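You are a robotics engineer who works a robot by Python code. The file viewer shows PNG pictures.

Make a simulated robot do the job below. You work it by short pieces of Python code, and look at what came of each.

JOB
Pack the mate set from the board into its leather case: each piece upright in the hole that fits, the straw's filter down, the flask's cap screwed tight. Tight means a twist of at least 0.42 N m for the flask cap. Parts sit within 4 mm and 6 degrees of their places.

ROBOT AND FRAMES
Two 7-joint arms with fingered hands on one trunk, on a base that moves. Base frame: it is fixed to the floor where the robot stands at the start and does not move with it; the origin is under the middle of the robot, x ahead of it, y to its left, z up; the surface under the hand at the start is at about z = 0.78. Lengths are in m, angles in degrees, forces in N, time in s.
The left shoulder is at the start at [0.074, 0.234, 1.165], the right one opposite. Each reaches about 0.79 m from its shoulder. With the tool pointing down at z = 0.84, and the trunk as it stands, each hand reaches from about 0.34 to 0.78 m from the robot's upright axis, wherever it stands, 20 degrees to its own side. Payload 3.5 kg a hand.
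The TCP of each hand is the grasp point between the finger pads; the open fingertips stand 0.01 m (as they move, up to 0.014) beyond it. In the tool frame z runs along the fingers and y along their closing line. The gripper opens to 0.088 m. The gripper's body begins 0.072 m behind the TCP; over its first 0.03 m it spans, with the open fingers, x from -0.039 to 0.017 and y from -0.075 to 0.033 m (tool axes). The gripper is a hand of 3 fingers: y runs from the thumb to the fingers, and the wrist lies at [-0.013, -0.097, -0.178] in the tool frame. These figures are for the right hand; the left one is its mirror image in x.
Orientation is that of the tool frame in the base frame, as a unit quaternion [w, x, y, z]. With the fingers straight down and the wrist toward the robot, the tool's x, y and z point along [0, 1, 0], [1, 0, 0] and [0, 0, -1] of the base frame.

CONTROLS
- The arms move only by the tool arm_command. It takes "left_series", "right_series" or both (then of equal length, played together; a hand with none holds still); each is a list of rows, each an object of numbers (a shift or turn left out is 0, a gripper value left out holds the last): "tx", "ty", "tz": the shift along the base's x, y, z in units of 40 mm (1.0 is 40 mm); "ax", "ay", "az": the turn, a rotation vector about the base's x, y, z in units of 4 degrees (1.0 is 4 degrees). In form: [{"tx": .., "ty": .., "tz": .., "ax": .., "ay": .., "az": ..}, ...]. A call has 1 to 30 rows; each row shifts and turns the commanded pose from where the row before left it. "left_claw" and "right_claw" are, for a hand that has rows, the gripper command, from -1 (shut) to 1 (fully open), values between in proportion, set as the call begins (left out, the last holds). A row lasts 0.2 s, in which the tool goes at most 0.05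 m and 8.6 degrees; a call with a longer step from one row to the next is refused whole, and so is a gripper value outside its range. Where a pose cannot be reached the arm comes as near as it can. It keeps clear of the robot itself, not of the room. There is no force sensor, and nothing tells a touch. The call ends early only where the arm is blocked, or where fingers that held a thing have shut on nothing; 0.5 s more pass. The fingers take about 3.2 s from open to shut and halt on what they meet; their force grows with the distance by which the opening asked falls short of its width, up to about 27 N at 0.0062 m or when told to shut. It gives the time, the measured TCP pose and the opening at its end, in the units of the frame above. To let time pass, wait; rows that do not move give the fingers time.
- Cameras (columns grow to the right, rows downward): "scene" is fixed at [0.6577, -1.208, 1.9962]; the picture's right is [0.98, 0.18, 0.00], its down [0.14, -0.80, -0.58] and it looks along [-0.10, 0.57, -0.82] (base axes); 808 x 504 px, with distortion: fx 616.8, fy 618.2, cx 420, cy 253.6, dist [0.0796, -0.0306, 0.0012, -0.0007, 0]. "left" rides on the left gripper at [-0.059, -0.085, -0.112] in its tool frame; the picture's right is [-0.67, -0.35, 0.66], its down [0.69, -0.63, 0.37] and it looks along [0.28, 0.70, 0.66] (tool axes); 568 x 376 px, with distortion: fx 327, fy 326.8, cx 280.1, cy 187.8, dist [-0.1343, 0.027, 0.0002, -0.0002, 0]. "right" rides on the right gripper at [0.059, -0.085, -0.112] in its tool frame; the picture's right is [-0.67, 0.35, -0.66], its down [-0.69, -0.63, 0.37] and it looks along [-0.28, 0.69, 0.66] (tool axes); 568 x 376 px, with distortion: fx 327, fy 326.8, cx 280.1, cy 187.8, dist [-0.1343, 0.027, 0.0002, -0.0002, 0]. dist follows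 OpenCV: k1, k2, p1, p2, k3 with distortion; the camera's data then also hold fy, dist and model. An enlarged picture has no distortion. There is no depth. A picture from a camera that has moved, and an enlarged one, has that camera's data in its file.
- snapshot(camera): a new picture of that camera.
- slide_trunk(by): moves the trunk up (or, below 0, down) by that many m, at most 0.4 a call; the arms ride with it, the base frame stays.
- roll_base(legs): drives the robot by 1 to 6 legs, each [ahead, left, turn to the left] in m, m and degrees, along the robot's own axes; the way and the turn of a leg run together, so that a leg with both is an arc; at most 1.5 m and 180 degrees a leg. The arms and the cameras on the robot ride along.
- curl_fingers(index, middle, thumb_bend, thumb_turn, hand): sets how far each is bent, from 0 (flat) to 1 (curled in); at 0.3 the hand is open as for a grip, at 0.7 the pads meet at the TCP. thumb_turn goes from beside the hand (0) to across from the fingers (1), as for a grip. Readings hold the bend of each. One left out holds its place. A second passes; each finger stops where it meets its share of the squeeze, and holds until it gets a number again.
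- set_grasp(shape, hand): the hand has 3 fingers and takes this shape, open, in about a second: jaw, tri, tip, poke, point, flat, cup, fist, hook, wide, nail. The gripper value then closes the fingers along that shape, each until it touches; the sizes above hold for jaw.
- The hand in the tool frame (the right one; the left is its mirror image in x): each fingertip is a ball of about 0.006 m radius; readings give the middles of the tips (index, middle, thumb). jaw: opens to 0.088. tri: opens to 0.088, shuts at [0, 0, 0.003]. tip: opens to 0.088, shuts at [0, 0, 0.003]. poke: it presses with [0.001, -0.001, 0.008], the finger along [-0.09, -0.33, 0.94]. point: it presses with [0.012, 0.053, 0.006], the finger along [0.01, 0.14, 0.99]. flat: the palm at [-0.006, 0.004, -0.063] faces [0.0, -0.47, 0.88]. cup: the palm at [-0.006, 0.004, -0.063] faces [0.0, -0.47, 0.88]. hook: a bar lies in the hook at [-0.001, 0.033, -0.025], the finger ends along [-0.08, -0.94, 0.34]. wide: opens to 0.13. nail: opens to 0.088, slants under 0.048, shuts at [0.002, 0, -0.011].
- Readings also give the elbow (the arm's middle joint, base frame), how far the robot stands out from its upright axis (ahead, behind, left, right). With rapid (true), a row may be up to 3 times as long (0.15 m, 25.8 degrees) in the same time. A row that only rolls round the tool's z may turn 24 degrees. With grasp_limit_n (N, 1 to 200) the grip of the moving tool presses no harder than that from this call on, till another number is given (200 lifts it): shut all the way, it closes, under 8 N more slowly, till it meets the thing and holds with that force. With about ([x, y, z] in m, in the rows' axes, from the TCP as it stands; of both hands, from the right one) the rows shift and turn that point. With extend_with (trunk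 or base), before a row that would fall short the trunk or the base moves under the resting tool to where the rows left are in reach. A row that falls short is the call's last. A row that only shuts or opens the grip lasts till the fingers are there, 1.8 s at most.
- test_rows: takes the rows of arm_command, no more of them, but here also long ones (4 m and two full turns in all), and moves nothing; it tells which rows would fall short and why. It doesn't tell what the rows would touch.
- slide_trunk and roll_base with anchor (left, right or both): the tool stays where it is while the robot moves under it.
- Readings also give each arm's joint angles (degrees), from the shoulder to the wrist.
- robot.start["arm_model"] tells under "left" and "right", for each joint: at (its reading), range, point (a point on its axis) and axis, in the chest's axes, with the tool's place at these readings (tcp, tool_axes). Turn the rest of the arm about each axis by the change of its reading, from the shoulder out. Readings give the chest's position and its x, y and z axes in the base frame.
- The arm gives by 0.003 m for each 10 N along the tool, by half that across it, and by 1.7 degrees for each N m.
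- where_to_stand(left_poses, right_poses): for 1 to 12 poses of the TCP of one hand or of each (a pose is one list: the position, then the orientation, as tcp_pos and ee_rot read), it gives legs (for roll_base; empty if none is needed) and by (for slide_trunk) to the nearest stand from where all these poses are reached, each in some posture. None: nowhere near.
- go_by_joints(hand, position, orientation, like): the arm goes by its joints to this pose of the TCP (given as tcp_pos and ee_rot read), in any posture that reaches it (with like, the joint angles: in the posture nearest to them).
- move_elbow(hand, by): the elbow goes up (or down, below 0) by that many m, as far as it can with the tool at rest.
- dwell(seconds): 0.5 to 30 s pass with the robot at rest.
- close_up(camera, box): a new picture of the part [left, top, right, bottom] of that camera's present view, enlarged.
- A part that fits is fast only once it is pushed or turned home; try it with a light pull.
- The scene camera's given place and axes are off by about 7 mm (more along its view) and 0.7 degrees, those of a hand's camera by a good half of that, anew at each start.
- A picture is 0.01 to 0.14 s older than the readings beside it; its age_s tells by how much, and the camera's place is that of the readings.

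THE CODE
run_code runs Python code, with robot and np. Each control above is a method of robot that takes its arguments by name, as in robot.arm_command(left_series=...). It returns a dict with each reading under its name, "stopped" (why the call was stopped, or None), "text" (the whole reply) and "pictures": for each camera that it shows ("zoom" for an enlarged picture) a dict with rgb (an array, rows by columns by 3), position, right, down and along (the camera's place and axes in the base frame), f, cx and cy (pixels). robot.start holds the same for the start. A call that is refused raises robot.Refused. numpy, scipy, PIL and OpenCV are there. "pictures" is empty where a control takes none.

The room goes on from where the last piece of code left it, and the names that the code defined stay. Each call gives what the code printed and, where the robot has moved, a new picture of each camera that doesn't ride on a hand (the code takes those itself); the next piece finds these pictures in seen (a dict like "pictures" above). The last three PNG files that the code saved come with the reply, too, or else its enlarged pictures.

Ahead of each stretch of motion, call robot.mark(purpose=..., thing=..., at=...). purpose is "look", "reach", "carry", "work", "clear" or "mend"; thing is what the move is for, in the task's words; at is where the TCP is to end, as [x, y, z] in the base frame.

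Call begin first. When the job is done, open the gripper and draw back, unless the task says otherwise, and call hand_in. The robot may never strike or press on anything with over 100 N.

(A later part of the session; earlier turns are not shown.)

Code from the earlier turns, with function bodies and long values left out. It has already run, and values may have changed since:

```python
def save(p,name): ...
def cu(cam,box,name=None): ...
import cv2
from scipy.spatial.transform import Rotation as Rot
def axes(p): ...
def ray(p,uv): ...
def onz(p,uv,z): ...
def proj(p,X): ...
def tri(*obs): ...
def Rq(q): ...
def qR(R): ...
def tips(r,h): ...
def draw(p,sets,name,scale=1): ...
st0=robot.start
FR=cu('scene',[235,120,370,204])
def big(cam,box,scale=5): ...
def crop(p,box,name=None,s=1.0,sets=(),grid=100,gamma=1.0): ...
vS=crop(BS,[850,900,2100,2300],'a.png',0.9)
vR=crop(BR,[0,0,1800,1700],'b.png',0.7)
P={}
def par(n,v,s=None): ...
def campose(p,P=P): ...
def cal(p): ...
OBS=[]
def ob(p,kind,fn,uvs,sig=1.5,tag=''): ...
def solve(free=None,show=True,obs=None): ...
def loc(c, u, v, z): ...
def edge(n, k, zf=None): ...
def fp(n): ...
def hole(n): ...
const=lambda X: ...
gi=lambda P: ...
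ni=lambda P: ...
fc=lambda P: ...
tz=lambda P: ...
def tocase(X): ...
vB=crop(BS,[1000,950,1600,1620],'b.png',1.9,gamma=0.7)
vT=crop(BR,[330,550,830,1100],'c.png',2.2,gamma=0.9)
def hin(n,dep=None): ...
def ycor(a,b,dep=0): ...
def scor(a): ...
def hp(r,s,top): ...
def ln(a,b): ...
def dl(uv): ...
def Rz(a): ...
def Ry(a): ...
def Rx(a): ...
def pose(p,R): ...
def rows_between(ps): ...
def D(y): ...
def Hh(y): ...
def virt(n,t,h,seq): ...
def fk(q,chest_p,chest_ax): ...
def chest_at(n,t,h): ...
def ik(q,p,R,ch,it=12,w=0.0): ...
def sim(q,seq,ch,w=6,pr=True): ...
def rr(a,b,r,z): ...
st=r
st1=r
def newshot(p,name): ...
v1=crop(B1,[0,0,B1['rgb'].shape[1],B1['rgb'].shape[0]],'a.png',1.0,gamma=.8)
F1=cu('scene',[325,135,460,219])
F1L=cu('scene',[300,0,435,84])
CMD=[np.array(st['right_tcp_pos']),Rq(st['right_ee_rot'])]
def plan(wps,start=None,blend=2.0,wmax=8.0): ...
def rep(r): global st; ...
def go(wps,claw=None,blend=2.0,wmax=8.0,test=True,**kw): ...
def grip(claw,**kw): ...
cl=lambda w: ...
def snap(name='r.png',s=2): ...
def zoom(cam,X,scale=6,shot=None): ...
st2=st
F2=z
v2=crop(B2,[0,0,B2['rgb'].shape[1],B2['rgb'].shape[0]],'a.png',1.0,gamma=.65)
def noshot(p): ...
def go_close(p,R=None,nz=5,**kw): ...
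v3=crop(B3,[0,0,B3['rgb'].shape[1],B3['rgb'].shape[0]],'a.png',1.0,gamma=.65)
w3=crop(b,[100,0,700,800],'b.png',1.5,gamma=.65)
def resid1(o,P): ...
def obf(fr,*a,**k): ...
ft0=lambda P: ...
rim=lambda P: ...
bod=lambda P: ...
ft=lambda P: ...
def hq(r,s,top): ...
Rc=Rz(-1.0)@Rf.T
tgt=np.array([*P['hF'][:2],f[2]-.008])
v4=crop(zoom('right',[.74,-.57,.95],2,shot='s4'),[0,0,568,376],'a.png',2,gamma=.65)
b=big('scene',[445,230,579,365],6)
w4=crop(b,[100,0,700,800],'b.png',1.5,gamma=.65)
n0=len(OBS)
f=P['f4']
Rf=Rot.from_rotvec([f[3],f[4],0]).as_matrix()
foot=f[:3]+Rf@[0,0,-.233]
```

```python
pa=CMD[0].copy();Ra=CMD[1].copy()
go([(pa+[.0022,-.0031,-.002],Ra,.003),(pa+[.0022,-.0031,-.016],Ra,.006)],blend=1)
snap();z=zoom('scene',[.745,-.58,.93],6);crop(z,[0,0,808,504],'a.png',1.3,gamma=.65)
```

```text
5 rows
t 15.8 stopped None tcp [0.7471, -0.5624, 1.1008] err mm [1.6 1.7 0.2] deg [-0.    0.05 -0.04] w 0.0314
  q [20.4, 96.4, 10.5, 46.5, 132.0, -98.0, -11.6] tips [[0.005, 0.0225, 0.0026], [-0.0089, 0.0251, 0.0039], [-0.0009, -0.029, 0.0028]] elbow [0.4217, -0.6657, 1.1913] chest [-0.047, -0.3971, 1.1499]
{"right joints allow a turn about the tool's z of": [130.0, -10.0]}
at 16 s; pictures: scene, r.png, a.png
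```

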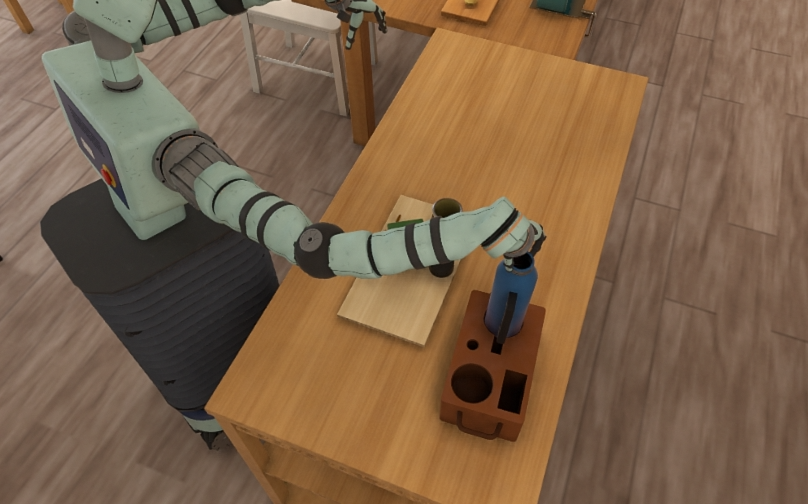

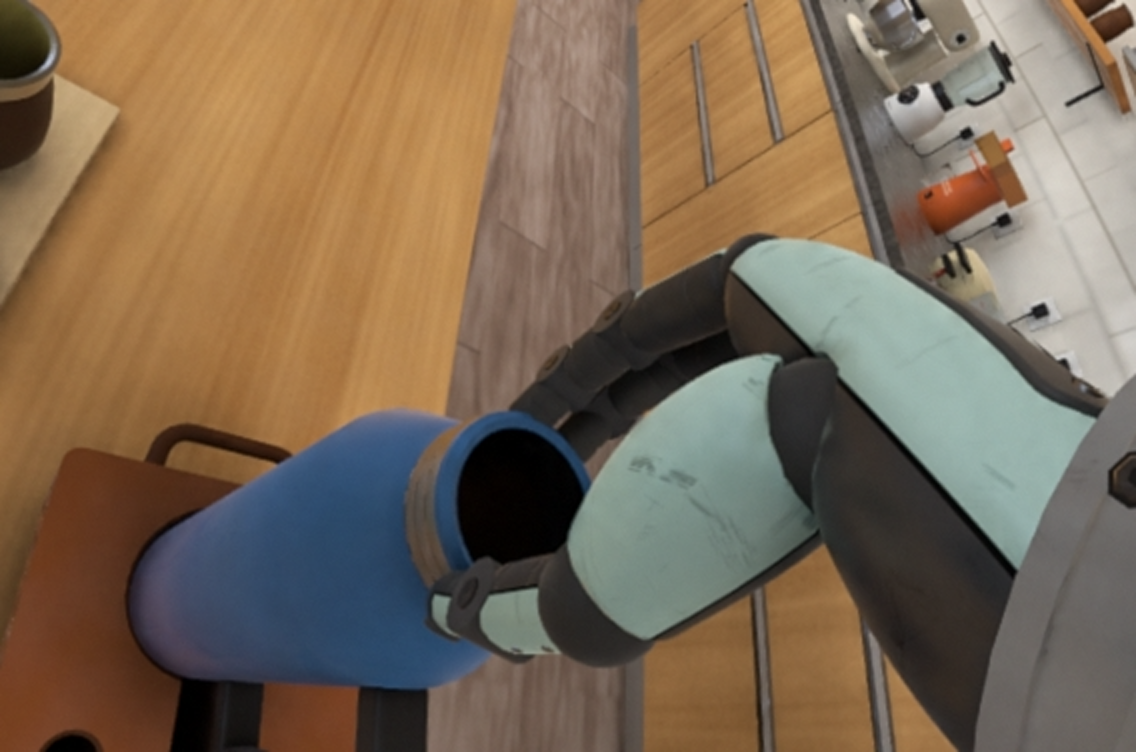

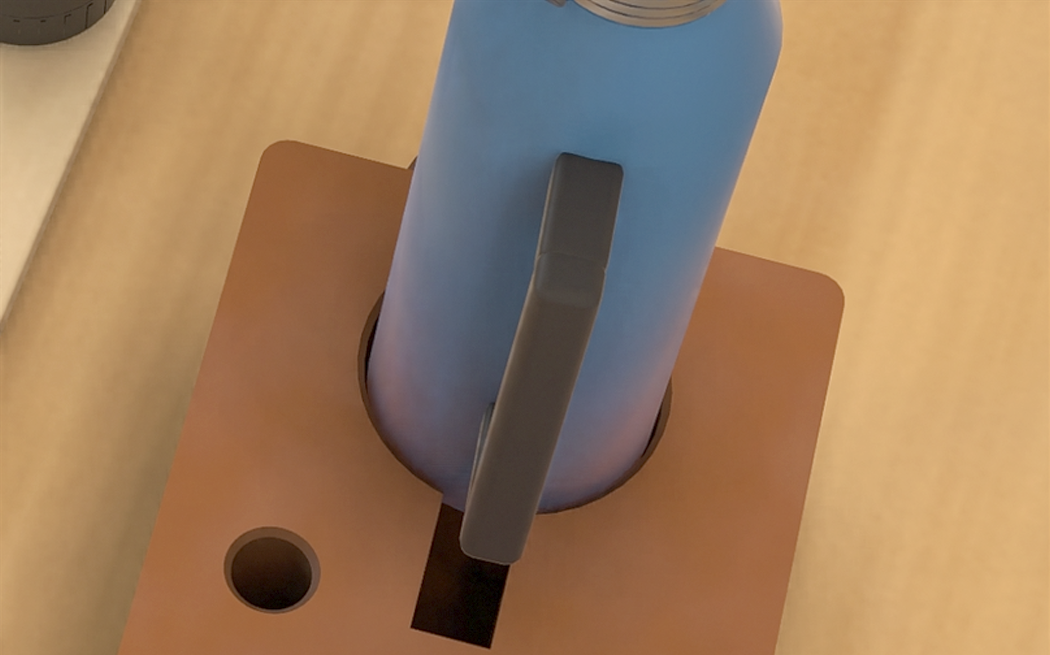

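```python
Rb=Rf.T@Ra
go([(pa+[-.0012,-.0013,-.045],Rb,.012),(pa+[-.0012,-.0013,-.087],Rb,.014),(pa+[-.0012,-.0013,-.0945],Rb,.004)],blend=1.5)
snap();z=zoom('scene',[.745,-.58,.95],6);crop(z,[0,0,808,504],'a.png',1.3,gamma=.65)
```

```text
9 rows
t 18.5 stopped None tcp [0.7404, -0.5614, 1.0231] err mm [-1.7  0.9  1. ] deg [-0.03 -0.05 -0.14] w 0.0315
  q [0.5, 88.3, 24.5, 58.4, 124.0, -85.8, -13.9] tips [[0.005, 0.0225, 0.0026], [-0.0085, 0.0243, 0.0046], [0.0001, -0.0281, 0.0029]] elbow [0.4067, -0.6931, 1.1437] chest [-0.0471, -0.3972, 1.1499]
{"right joints allow a turn about the tool's z of": [130.0, -30.0]}
at 19 s; pictures: scene, r.png, a.png
```

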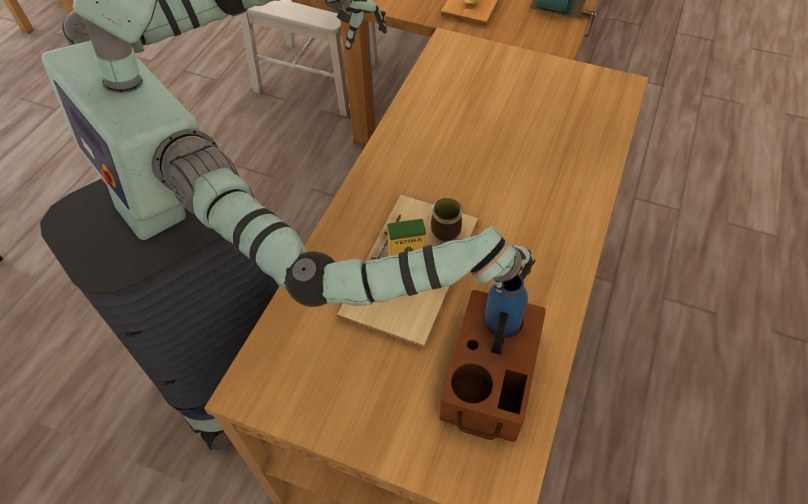

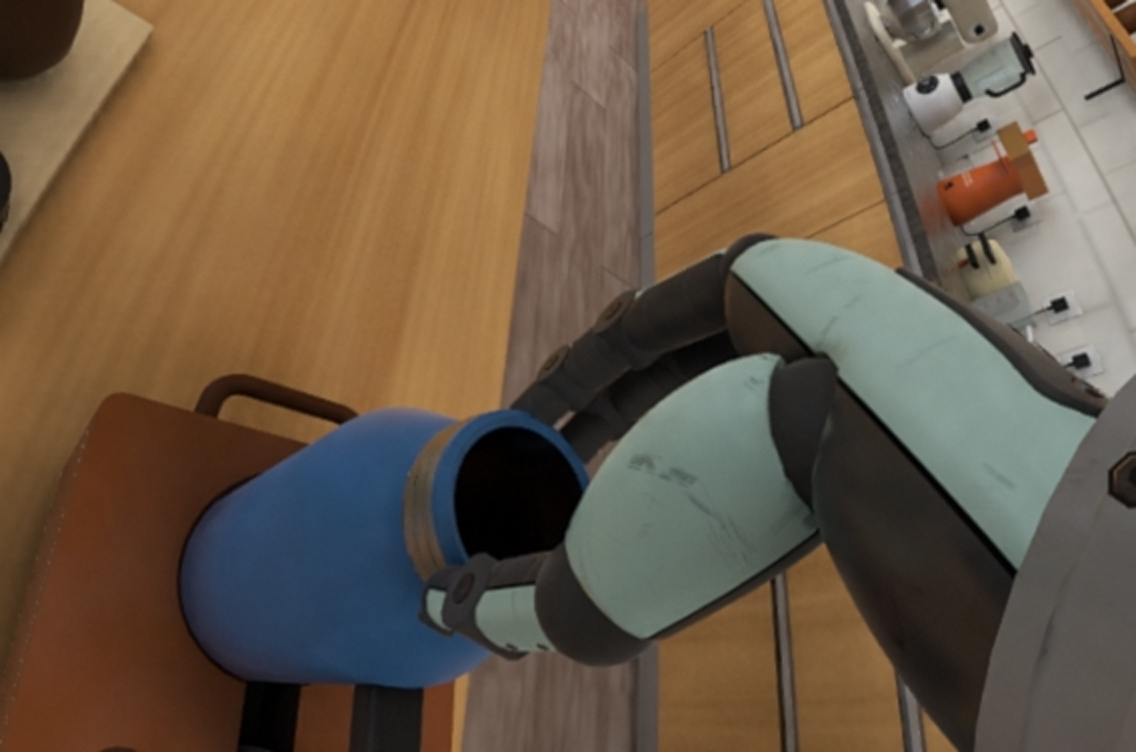

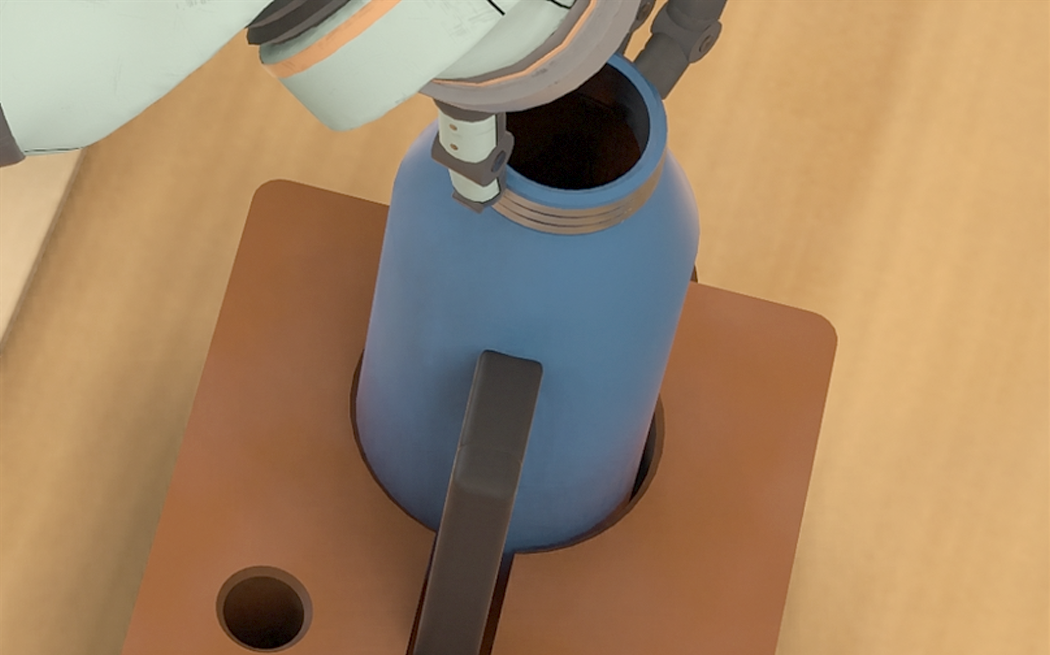

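```python
robot.mark(purpose='clear',thing='flask',at=(CMD[0]+[0,0,.03]).tolist())
grip(cl(.062))
RY0=D(np.degrees(P['yerba'][2])+90);pY0=np.array([*P['yerba'][:2],.916])-RY0@[-.001,0,0]
robot.mark(purpose='reach',thing='yerba pack',at=pY0.tolist())
go([(CMD[0]+[0,0,.028],CMD[1],.02),([.66,-.51,1.05],D(72)),(pY0+[0,0,.065],RY0),(pY0+[0,0,.035],RY0,.02)],blend=2)
snap();z=zoom('scene',[.745,-.58,.95],6);crop(z,[0,0,808,504],'a.png',1.3,gamma=.65)
```

```text
t 20.1 stopped None tcp [0.7399, -0.5618, 1.0229] err mm [-2.2  0.5  0.8] deg [-0.14 -0.01 -0.14] w 0.0639
  q [0.9, 88.3, 24.0, 58.1, 124.0, -86.0, -14.0] tips [[0.0052, 0.0371, 0.0044], [-0.0092, 0.0361, 0.0033], [-0.0001, -0.038, 0.0032]] elbow [0.4021, -0.6933, 1.1433] chest [-0.0494, -0.3951, 1.1504]
{"right joints allow a turn about the tool's z of": [130.0, -30.0]}
13 rows
t 23.8 stopped None tcp [0.5107, -0.4, 0.9518] err mm [-1.   1.2  0.8] deg [ 0.11  0.02 -0.09] w 0.0639
  q [-6.1, 74.5, 23.5, 106.4, 135.5, -94.9, -22.7] tips [[0.0052, 0.0371, 0.0044], [-0.0092, 0.0361, 0.0033], [-0.0001, -0.038, 0.0032]] elbow [0.3808, -0.7124, 1.0735] chest [-0.0497, -0.3948, 1.1504]
{"right joints allow a turn about the tool's z of": [160.0, -50.0]}
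at 24 s; pictures: scene, r.png, a.png
```

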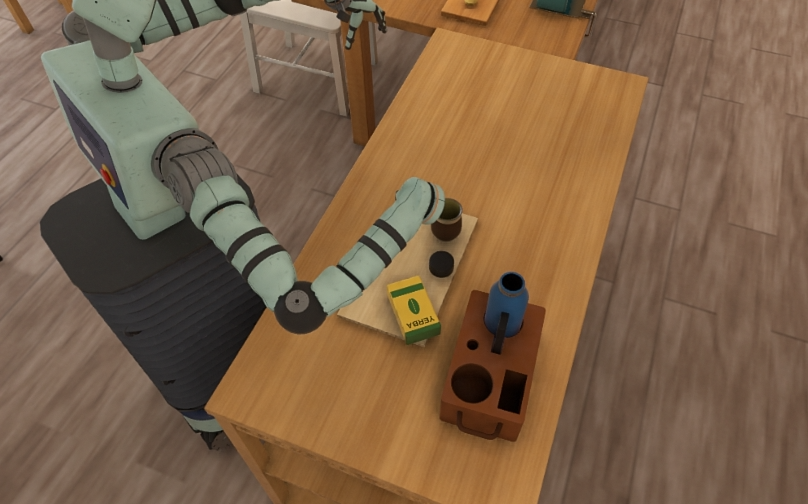

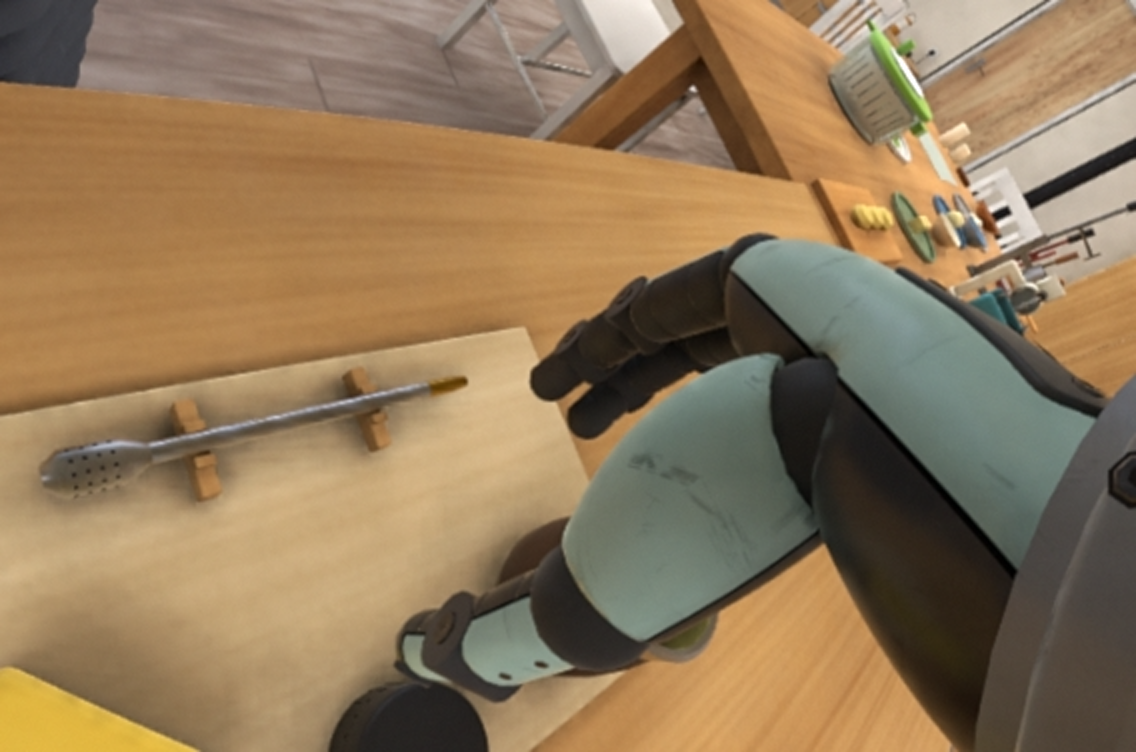

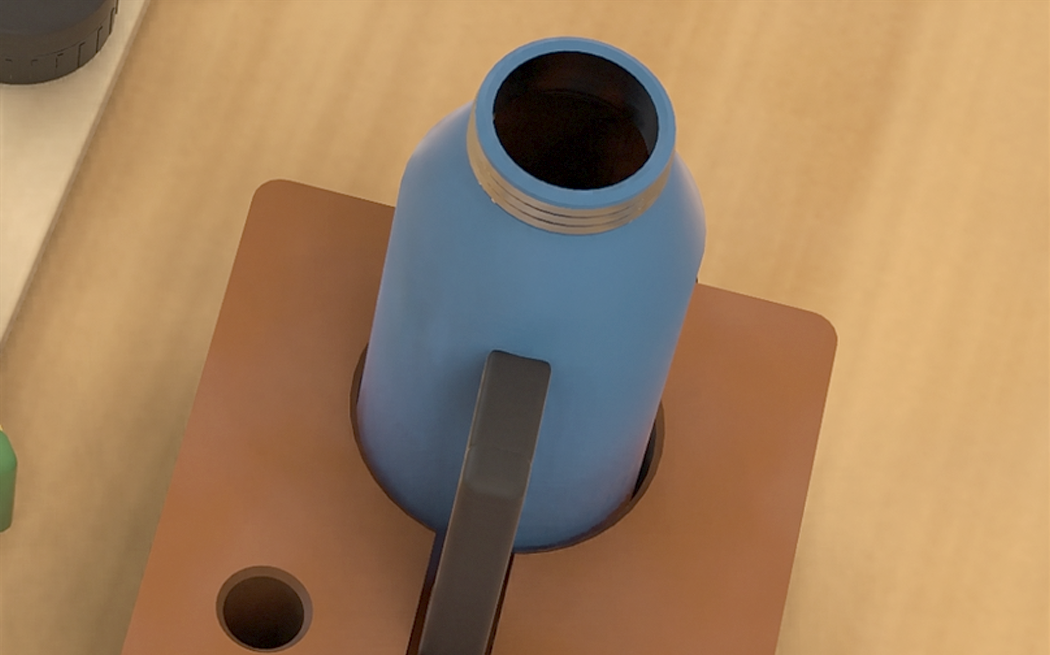

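```python
st5=st
b=big('scene',[360,230,494,365],6);w5=crop(b,[0,0,800,800],None,1.4,gamma=.8)
def circ(x,y,z,r,n=24): return [[x+r*np.cos(a),y+r*np.sin(a),z] for a in np.linspace(0,2*np.pi,n,endpoint=False)]
def rect(c): return [loc(c,a*c[3],b*c[4],c[5]) for a in(-1,1) for b in(-1,1)]
draw(cal(w5),[circ(*P['cap']),rect(P['board']),circ(*hole('hS')(P))],'a.png')
B5=newshot(big('right',[0,130,370,376],3),'s5');v5=crop(B5,[0,0,B5['rgb'].shape[1],B5['rgb'].shape[0]],None,1.0,gamma=.75)
draw(cal(v5),[circ(*P['cap']),rect(P['board']),[P['stip'],P['send'],P['sgold']],circ(*P['gourd']),rect(P['yerba'])],'b.png')
```

```text
at 24 s; pictures: a.png, b.png
```

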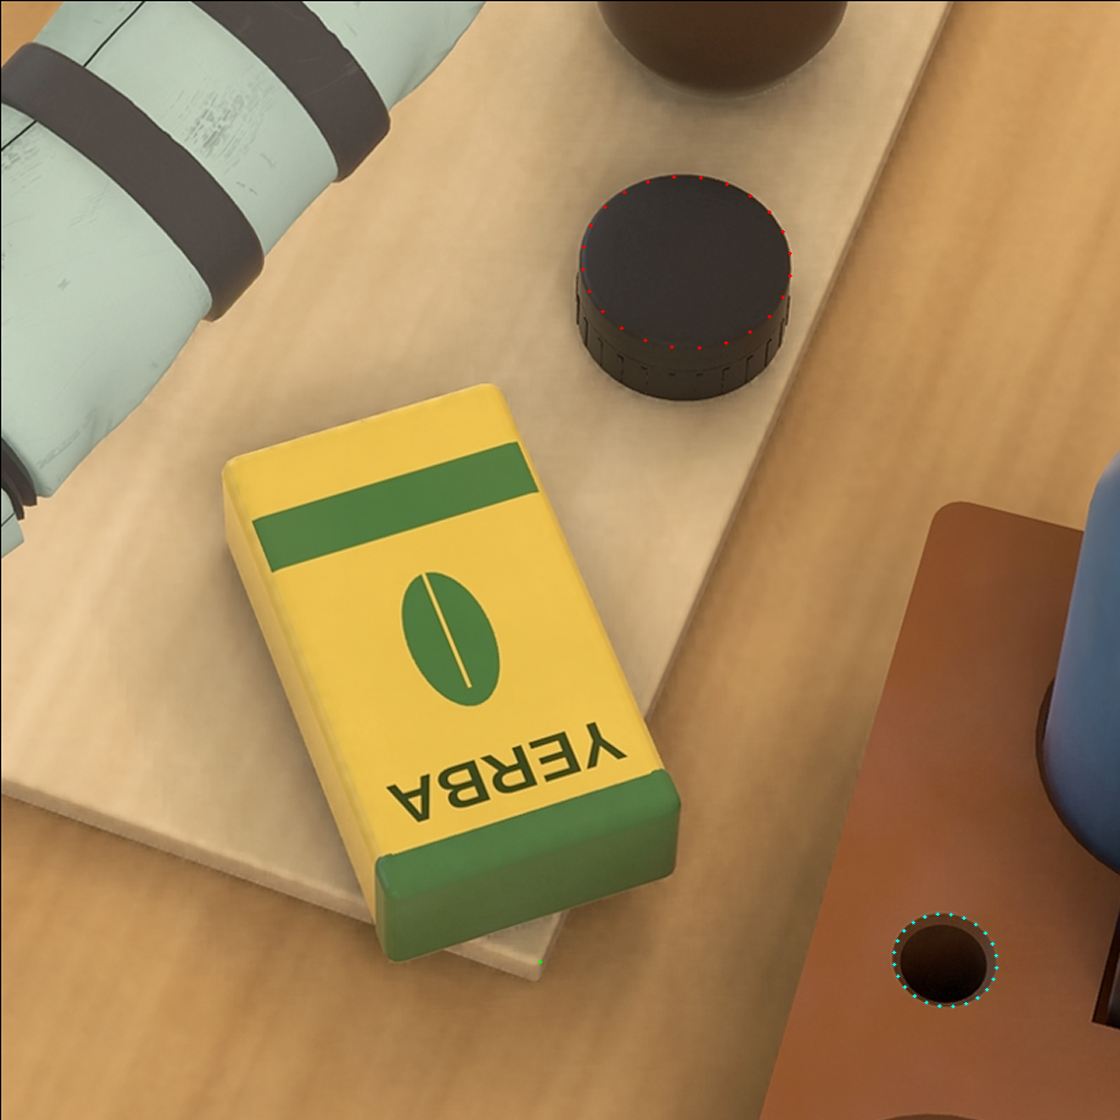

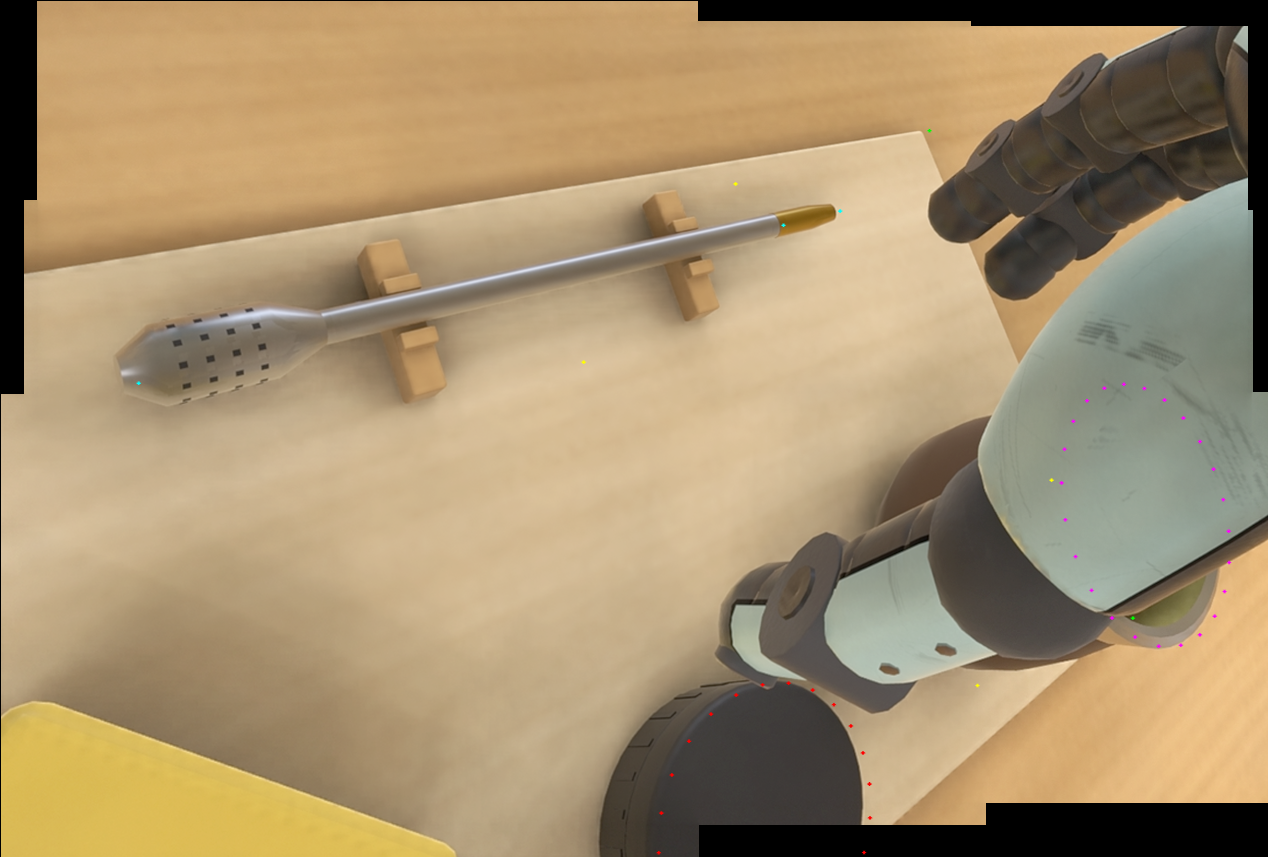

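```python
FR0={}
def frame(n,P=P):
    f=P[n];Rf=cv2.Rodrigues(np.array([f[3],f[4],0.]))[0]
    if len(f)>5: Rf=Rf@cv2.Rodrigues(np.array([0,0,f[5]]))[0]
    return f[:3],(Rf@FR0[n] if n in FR0 else Rf)
_res_old=resid1
def resid1(o,P):
    if o['kind']=='tube' or o.get('fr') in FR0:
        c,M=campose(o['p'],P)
        if o.get('fr'):
            t,Rf=frame(o['fr'],P);c=Rf.T@(c-t);M=Rf.T@M
        d=o['d']@M.T;F=o['fn'](P)
        if o['kind']=='pt':
            v=(np.array(F)-c)@M;v/=np.linalg.norm(v);return (v-o['d'][0])/o['sig']
        a,b,r=F;u=(b-a)/np.linalg.norm(b-a);n=np.cross(d,u);s=np.linalg.norm(n,axis=1);n/=s[:,None]
        return (np.abs(n@(a-c))-r)/(np.linalg.norm(np.cross(a-c,u))/s)/o['sig']
    return _res_old(o,P)
# pack frame: origin lid top centre, z up, x wide, y thin
par('pk',[.0395,.0195,.139,.004,.0004],[.002,.002,.003,.001,.0002])
def pe(ax,s1,s2,lid=0):
    def fn(P):
        w,t,h,r,e=P['pk'];e=e*lid;X=w+e-r;Y=t+e-r;Z=lambda s:-r if s>0 else -h+r
        if ax=='z':return np.array([s1*X,s2*Y,0]),np.array([s1*X,s2*Y,-h]),r
        if ax=='x':return np.array([-w,s1*Y,Z(s2)]),np.array([w,s1*Y,Z(s2)]),r
        return np.array([s1*X,-t,Z(s2)]),np.array([s1*X,t,Z(s2)]),r
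    return fn
par('y0',[.5126,-.4008,.933,0,0,.351],[1,1,1,1e-4,1e-4,1])
obf('y0',vS,'tube',pe('x',1,1,1),[(297,185),(445,165)],2);obf('y0',vS,'tube',pe('y',1,1,1),[(453,172),(464,218)],2);obf('y0',vB,'tube',pe('z',1,-1),[(692,420),(682,700)],3);obf('y0',vB,'tube',pe('x',-1,-1),[(622,725),(670,719)],3)
obf('y0',vR,'tube',pe('y',1,1,1),[(644,365),(710,406)],2);obf('y0',vR,'tube',pe('x',-1,1,1),[(712,415),(674,536)],2);obf('y0',vT,'tube',pe('y',-1,-1),[(790,760),(955,825)],4);obf('y0',vT,'tube',pe('z',-1,-1),[(1010,812),(1098,738)],4);obf('y0',vT,'tube',pe('z',1,1),[(930,345),(1098,150)],4);obf('y0',vT,'tube',pe('x',1,-1),[(770,700),(900,395)],4)
obf('y0',v1,'tube',pe('x',1,1,1),[(395,555),(620,494)],2);obf('y0',v1,'tube',pe('y',1,1,1),[(637,500),(673,590)],2);obf('y0',v1,'tube',pe('z',-1,1),[(376,578),(305,660)],2);obf('y0',v1,'tube',pe('y',-1,-1),[(301,685),(323,745)],2);obf('y0',v1,'tube',pe('x',-1,-1),[(350,755),(480,705)],2)
obf('y0',v2,'tube',pe('y',1,1,1),[(20,401),(110,412)],3);obf('y0',v2,'tube',pe('x',-1,1,1),[(139,450),(76,850)],4)
a=np.radians(20);FR0['y5']=np.array([[np.cos(a),np.sin(a),0],[0,0,1],[np.sin(a),-np.cos(a),0]]).T
par('y5',[.585,-.595,.814,0,0,0],[1,1,.001,.003,.003,1])
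obf('y5',w5,'tube',pe('x',1,-1),[(240,454),(475,384)],3);obf('y5',w5,'tube',pe('z',1,1),[(502,396),(662,765)],3);obf('y5',w5,'tube',pe('z',-1,-1),[(230,555),(372,920)],3);obf('y5',w5,'tube',pe('x',-1,1,1),[(410,960),(665,877)],3);obf('y5',w5,'tube',pe('y',1,1,1),[(681,810),(677,860)],3);obf('y5',w5,'tube',pe('y',-1,-1),[(222,475),(224,530)],3)
obf('y5',v5,'tube',pe('x',1,-1),[(70,706),(430,836)],3)
ob(v5,'line',edge('board','n'),[(25,273),(915,131)],2,'bn');ob(v5,'line',edge('board','l'),[(924,135),(1017,360)],2,'bl');ob(v5,'line',edge('board','f'),[(1075,662),(895,822)],3,'bf')
ob(v5,'circ',fp('cap'),[(862,800),(648,840),(820,697),(700,715)],3,'cap');ob(v5,'circ',lambda P:[*P['cap'][:2],P['board'][5],P['cap'][3]],[(600,835),(650,715)],3,'capb');ob(v5,'circ',gi,[(1160,626),(1203,580)],3,'gi')
ob(v5,'pt',fp('stip'),(833,212),2,'stip');ob(v5,'pt',fp('sgold'),(777,225.5),2,'sg')
OBS[:]=[o for o in OBS if o['tag']!='send']
par('sr',[.0038,.009]);stb=lambda k:(lambda P:(P['stip'],P['send'],P['sr'][k]))
ob(v5,'tube',stb(0),[(326,312),(329,344),(774,215),(779,236),(550,261),(555,288)],2,'st');ob(v5,'tube',stb(1),[(220,309),(230,393)],2,'sf');ob(v5,'pt',fp('send'),(119,374),3,'send2')
ob(vT,'tube',stb(0),[(180,243),(229,213),(758,948),(805,920)],4,'st');ob(vT,'tube',stb(1),[(810,1075),(920,1005)],4,'sf');ob(v1,'tube',stb(0),[(308,401),(329,408),(187,726),(214,731)],2,'st');ob(v1,'tube',stb(1),[(143,785),(209,797)],2,'sf')
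solve(show=['scene','right','board','case','pk','y0','y5','s5','stip','send','sgold','sr','cap','gourd','hS','hG','hY'])
```

```text
cost 70.97170956692963 780
scene [ 0.0045  0.0042 -0.0068  0.003   0.0178  0.0073] +- [0.0021 0.0018 0.0023 0.0014 0.0016 0.0015]
right [ 0.0061  0.0009  0.0018  0.0062 -0.0009  0.0003] +- [0.0005 0.0005 0.0007 0.0017 0.0016 0.0016]
board [ 0.5236 -0.3978 -0.2065  0.1043  0.189   0.7941] +- [0.0005 0.0006 0.0023 0.0004 0.0005 0.0011]
case [ 0.7353 -0.6397 -0.123   0.0797  0.1298  0.882 ] +- [0.0008 0.0008 0.0028 0.0004 0.0004 0.0009]
gourd [ 0.5911 -0.2944  0.8845  0.0351] +- [0.0006 0.0007 0.001  0.0003]
cap [ 0.5948 -0.3979  0.8206  0.029 ] +- [0.0006 0.0006 0.0013 0.0002]
hG [ 0.6961 -0.7133  0.0412] +- [0.0008 0.0008 0.0002]
hS [ 0.6882 -0.632   0.0123] +- [0.0007 0.0007 0.0002]
stip [ 0.4734 -0.2692  0.8082] +- [0.0006 0.001  0.0014]
send [ 0.4345 -0.4559  0.8076] +- [0.0006 0.001  0.0013]
hY [ 0.0479 -0.072   0.0213  0.0412] +- [0.0004 0.0004 0.0002 0.0003]
sgold [ 0.4686 -0.2932  0.8081] +- [0.0007 0.001  0.0017]
s5 [ 0.0009  0.     -0.0002  0.0003  0.0016 -0.0008] +- [0.0006 0.0006 0.0006 0.0015 0.0015 0.0015]
pk [0.0395 0.02   0.1394 0.0005 0.0005] +- [0.0003 0.0004 0.0008 0.0002 0.0002]
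y0 [ 0.5131 -0.4007  0.9336  0.      0.      0.3573] +- [0.0005 0.0005 0.001  0.0001 0.0001 0.0062]
y5 [ 0.5842 -0.5931  0.8137 -0.0004 -0.0001  0.1687] +- [0.0008 0.001  0.0009 0.0029 0.003  0.0058]
sr [0.0037 0.0091] +- [0.0002 0.0003]
  big right s2 cl [ 0.9 -3.4]
at 24 s; pictures: none, as the robot has not moved
```

```python
_res2=resid1
def resid1(o,P):
    if o['kind']=='tube' and str(o.get('fr')).startswith('y'):
        c,M=campose(o['p'],P);t,Rf=frame(o['fr'],P);c=Rf.T@(c-t);M=Rf.T@M;d=o['d']@M.T
        a,b,r=o['fn'](P);u=(b-a)/np.linalg.norm(b-a);n=np.cross(d,u);s=np.linalg.norm(n,axis=1);n/=s[:,None]
        n*=np.sign(n@(np.array([0,0,-.07])-c))[:,None]
        return (n@(a-c)-r)/(np.linalg.norm(np.cross(a-c,u))/s)/o['sig']
    return _res2(o,P)
P['pk'][3]=.004
solve(free=['pk','y0','y5'],obs=[o for o in OBS if o.get('fr') in('y0','y5')])
t5,R5=frame('y5');print(t5,R5,'bottom',t5-R5[:,2]*.139)
def packtool(tilt):
    a=np.radians(tilt);zt=np.array([0,-np.sin(a),-np.cos(a)]);yt=np.array([1.,0,0]);return np.array([np.cross(yt,zt),yt,zt]).T
yawL=np.degrees(np.arctan2(R5[1,0],R5[0,0]));yawH=np.degrees(P['case'][2])+90;print(yawL,yawH)
RP=lambda yaw,pitch:Rz(yaw)@Rx(90-pitch)
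cY=loc(P['case'],*P['hY'][:2],0)
for tilt in(35,45,55):
    Tt=packtool(tilt);g=t5-R5[:,2]*.025
    seq=[([.56,-.54,.93],Rot.from_rotvec(-R5[:,0]*np.radians(15)).as_matrix()@Rz(15)@RP(yawL,0)@Tt),(g-.04*(RP(yawL,0)@Tt)[:,2],RP(yawL,0)@Tt),(g,RP(yawL,0)@Tt),(g+[0,0,.055],RP(yawL,30)@Tt),(g+[0,0,.09],RP(yawL,60)@Tt),(g+[0,0,.12],RP(yawL,90)@Tt),([.6,-.65,1.01],RP(55,90)@Tt),(cY+[0,0,1.01],RP(yawH,90)@Tt),(cY+[0,0,.907],RP(yawH,90)@Tt)]
    print(tilt,robot.test_rows(right_series=rows_between([tuple(CMD)]+[(np.array(p),R) for p,R in seq]))['text'].split('\n')[0])
    if tilt==45:sim(st['right_joint angles'],seq,(np.array(st['chest position']),st['chest axes']),w=3)
```

```text
cost 3.467627506712142 82
pk [0.0397 0.0198 0.1404 0.004  0.0005] +- [0.0003 0.0003 0.0008 0.0008 0.0002]
y0 [ 0.5128 -0.401   0.9345 -0.      0.      0.3562] +- [0.0003 0.0002 0.0007 0.0001 0.0001 0.006 ]
y5 [ 0.584  -0.5939  0.8142  0.0001  0.0001  0.1603] +- [0.0005 0.0008 0.0008 0.0029 0.003  0.0049]
[ 0.584  -0.5939  0.8142] [[ 0.8731  0.0001  0.4876]
 [ 0.4876 -0.0001 -0.8731]
 [-0.0001  1.     -0.0002]] bottom [ 0.5162 -0.4725  0.8142]
29.18393419003122 82.9549473881851
35 every row is in reach
45 every row is in reach
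[ 0.56 -0.54  0.93] [-32.  64.  44.  92. 133. -82.  13.] 0.0 elb [ 0.3  -0.78  1.07]
[ 0.59 -0.6   0.84] [-21.  51.  42.  70. 137. -84.   2.] 0.0 elb [ 0.28 -0.75  0.99]
[ 0.57 -0.57  0.81] [-20.  47.  40.  74. 132. -80.   1.] 0.0 elb [ 0.27 -0.74  0.97]
[ 0.57 -0.57  0.87] [-34.  53.  43. 103.  99. -68.  19.] 0.0 elb [ 0.25 -0.78  1.03]
[ 0.57 -0.57  0.9 ] [-37.  59.  42. 122.  68. -78.  42.] 0.0 elb [ 0.27 -0.79  1.06]
[ 0.57 -0.57  0.93] [ -33.   67.   29.  132.   49. -102.   59.] 0.0 elb [ 0.3  -0.78  1.07]
[ 0.6  -0.65  1.01] [-61.  58.  63. 123.  67. -52.  -3.] 0.0 elb [ 0.21 -0.82  1.14]
[ 0.77 -0.72  1.01] [-17.  80.  45.  44. 134. -73. -95.] 0.0001 elb [ 0.37 -0.73  1.12]
[ 0.77 -0.72  0.91] [  -5.   70.   40.   38.  127.  -70. -107.] 0.0 elb [ 0.37 -0.71  1.06]
55 every row is in reach
at 24 s; pictures: scene
```

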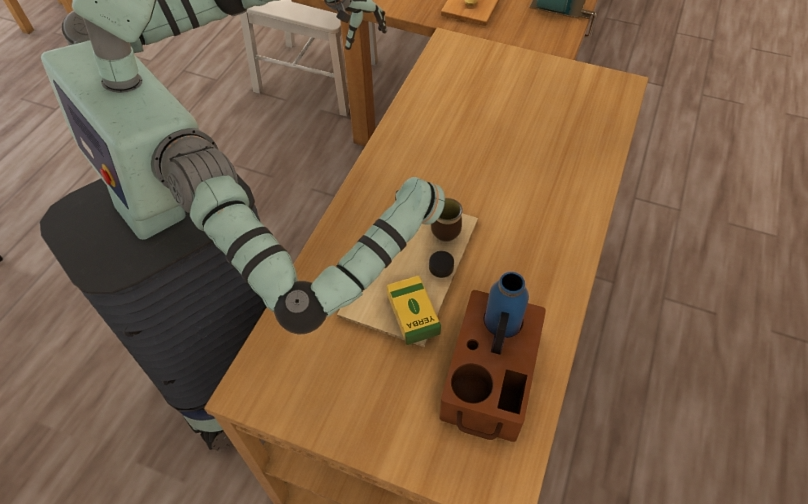

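```python
def intool(p,uv,s,h,x):
    o,d=ray(cal(p),uv);R=Rq(s[h+'_ee_rot']);o=(o-s[h+'_tcp_pos'])@R;d=d@R;return o+d*(x-o[0])/d[0]
tool=lambda X,s:(np.array(X)-s['right_tcp_pos'])@Rq(s['right_ee_rot'])
print('IP',tool(tri((cal(FR),(220,297)),(cal(vR),(760,1035)),(cal(F1),(285,364)))[0],st0) if 0 else '')
def tri_tool(obs):
    A=np.zeros((3,3));b=np.zeros(3)
    for p,uv,s in obs:
        o,d=ray(cal(p),uv);R=Rq(s['right_ee_rot']);o=(o-s['right_tcp_pos'])@R;d=d@R;M=np.eye(3)-np.outer(d,d);A+=M;b+=M@o
    return np.linalg.solve(A,b)
print('tip',tri_tool([(FR,(213,327),st0),(vR,(678,1090),st0),(F1,(273,414),st1)]))
print('IP',tri_tool([(FR,(220,297),st0),(vR,(765,1030),st0),(F1,(285,364),st1)]))
print('MCP',tri_tool([(FR,(238,228),st0),(vR,(945,920),st0),(F1,(301,285),st1)]))
print('w64 IP',tri_tool([(F2,(291,180),st2),(v2,(835,935),st2)]),'MCP',tri_tool([(F2,(300,120),st2),(v2,(1025,870),st2)]))
for n,uv in dict(dip=(520,380),pip=(506,326),mcp=(415,226)).items():print(n,intool(FR,uv,st0,'right',-.017))
crop(F1L,[200,0,560,320],'a.png',3,gamma=.7)
```

```text
IP 
tip [-0.0011 -0.0515  0.    ]
IP [-0.0005 -0.0454 -0.0159]
MCP [ 0.0018 -0.036  -0.0442]
w64 IP [-0.0008 -0.0403 -0.0135] MCP [ 0.0011 -0.0371 -0.0447]
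dip [-0.017   0.054  -0.0135]
pip [-0.017   0.0525 -0.0376]
mcp [-0.017   0.0298 -0.0766]
at 24 s; pictures: a.png
```

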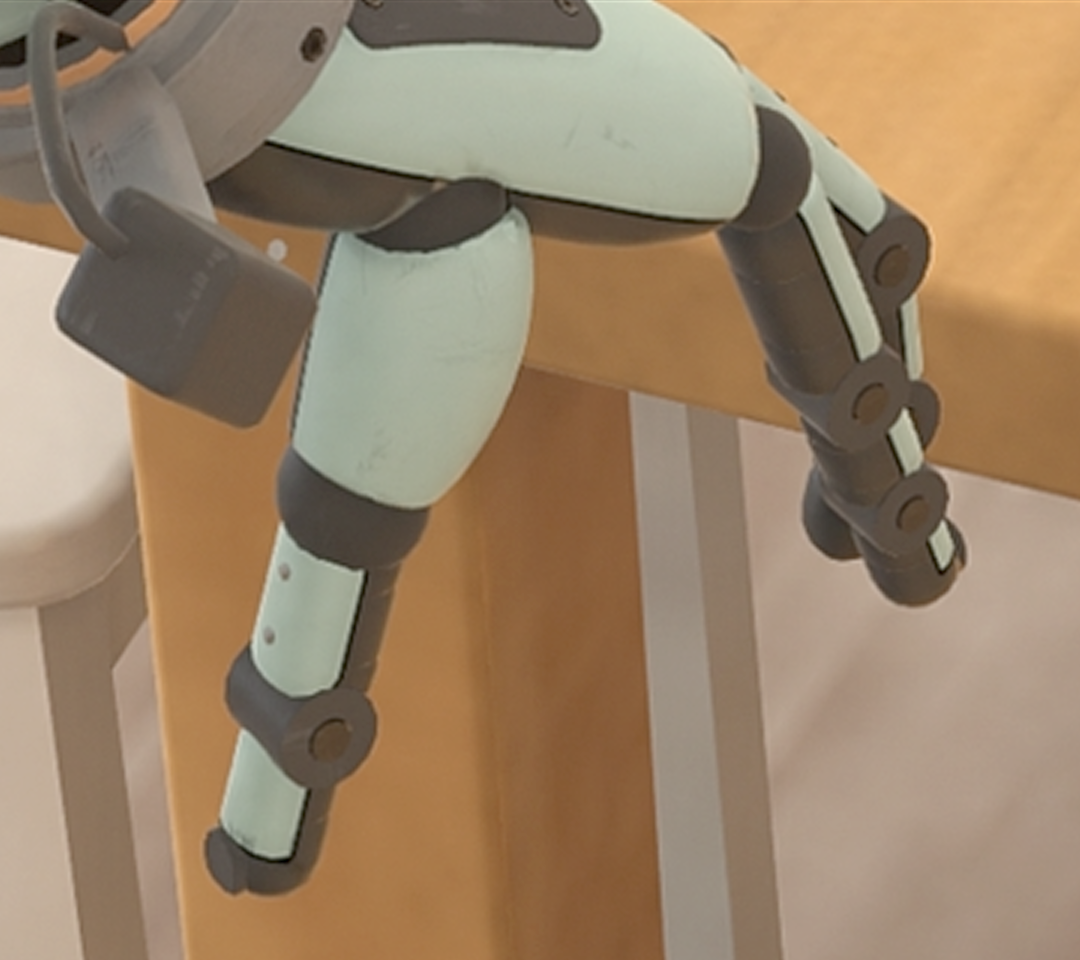

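```python
Tt=packtool(55)@Rx(-7)
print('thumb base in pack frame',Tt@[0,-.036,-.044],'tip',Tt@[0,-.044,.002],'finger',Tt@[-.002,.044,.003])
gl=np.array([0,0.001,-.026])-Tt@[-.001,0,.0025]
RYa=RP(yawL,0)@Tt;g=t5+RP(yawL,0)@gl;app=(RP(yawL,0)@packtool(55))[:,2]
robot.mark(purpose='mend',thing='yerba pack',at=g.tolist())
rep(robot.set_grasp(shape='wide',hand='right'))
go([(g-.075*app,RYa,.03),(g-.045*app,RYa,.015)],claw=-1+2*.108/.13,blend=3,wmax=7)
snap();z=zoom('scene',g,4);save(z,'a.png')
```

```text
thumb base in pack frame [-0.0411  0.0322  0.0225] tip [-0.0434 -0.006  -0.0042] finger [0.044  0.0008 0.003 ]
t 24.7 stopped None tcp [0.5112, -0.3999, 0.9522] err mm [-0.5  1.3  1.2] deg [ 0.11  0.02 -0.09] w 0.1281
  q [-6.0, 74.6, 23.5, 106.3, 135.6, -94.9, -22.8] tips [[0.0052, 0.07, -0.0114], [-0.0099, 0.0692, -0.009], [-0.0006, -0.0699, -0.0119]] elbow [0.3809, -0.7125, 1.072] chest [-0.0498, -0.3948, 1.1504]
18 rows
t 28.8 stopped None tcp [0.5824, -0.5943, 0.8556] err mm [-1.6  0.1  0.9] deg [-0.13 -0.1  -0.14] w 0.1071
  q [-30.8, 48.1, 44.3, 87.5, 124.9, -66.7, 0.6] tips [[0.0049, 0.0585, -0.0033], [-0.0089, 0.0597, -0.0029], [-0.0003, -0.0601, -0.004]] elbow [0.2419, -0.7736, 1.0036] chest [-0.0486, -0.3962, 1.1496]
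{"right joints allow a turn about the tool's z of": [130.0, -60.0]}
at 29 s; pictures: scene, r.png, a.png
```

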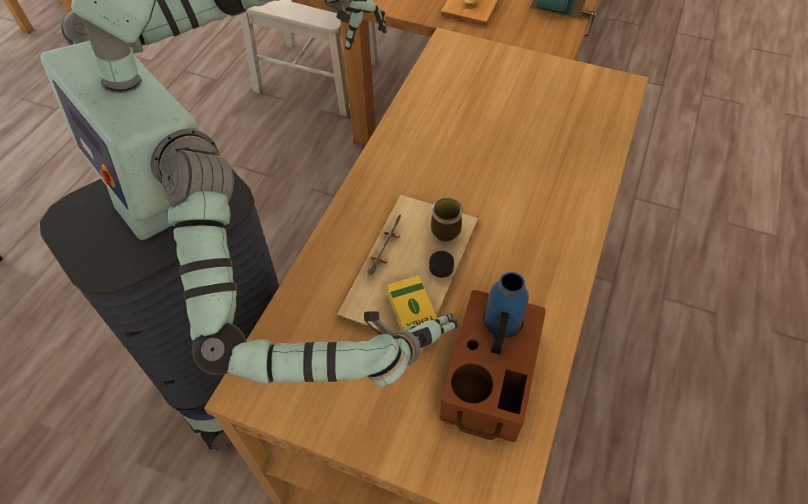

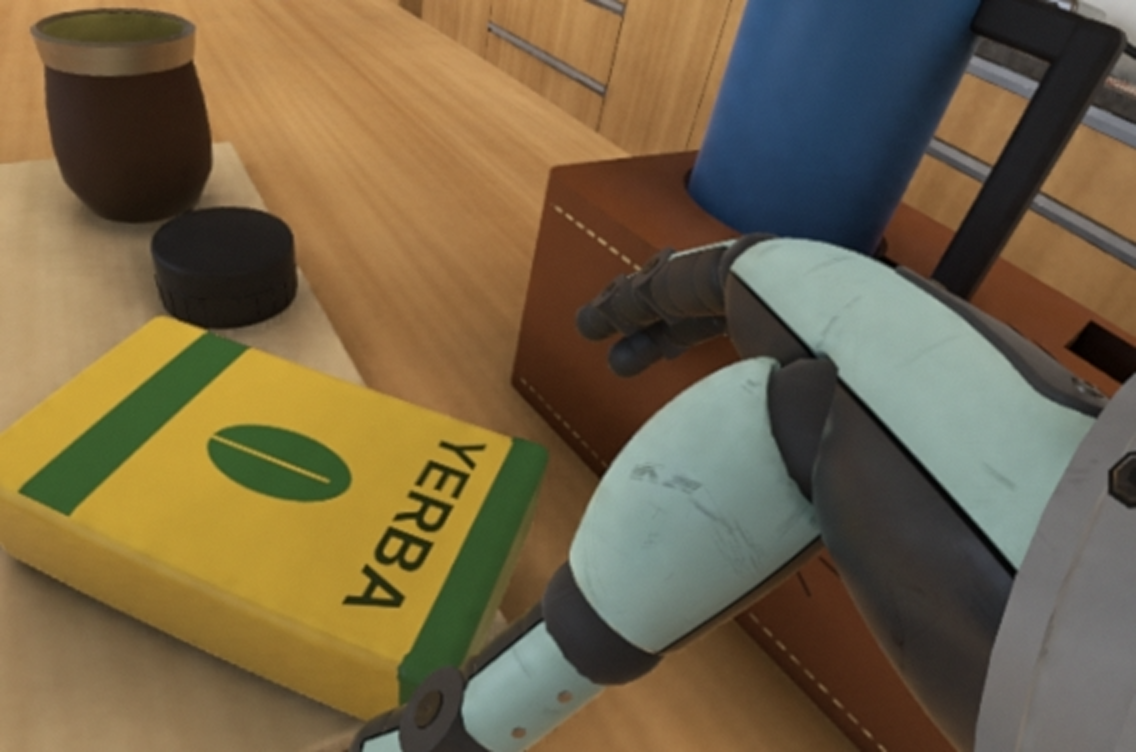

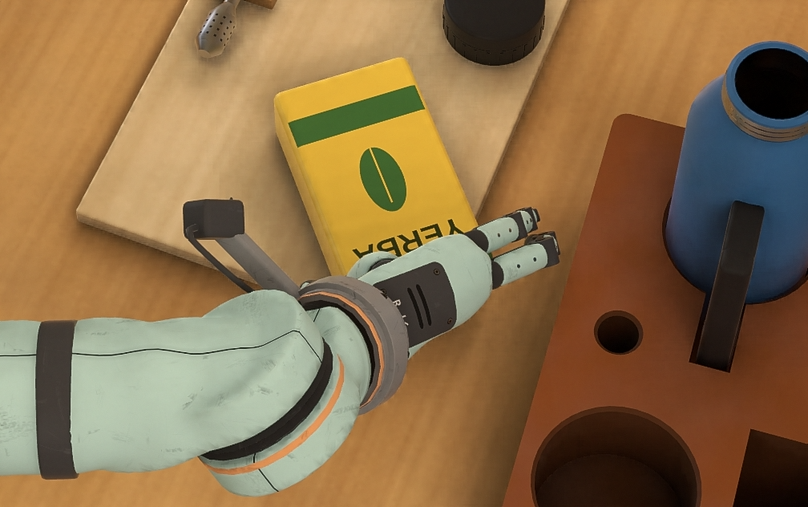

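```python
st6=st
B6=newshot(big('right',[0,0,320,376],3),'s6');v6=crop(B6,[0,0,B6['rgb'].shape[1],B6['rgb'].shape[0]],None,1.0,gamma=.7)
def packpts(n):
    t,R=frame(n);w,th,h=P['pk'][:3];return [t+R@[a*w,b*th,-c*h] for a in(-1,1) for b in(-1,1) for c in np.linspace(0,1,6)]
draw(cal(v6),[packpts('y5'),circ(*P['cap']),circ(*P['gourd'])],'a.png')
```

```text
at 29 s; pictures: a.png
```

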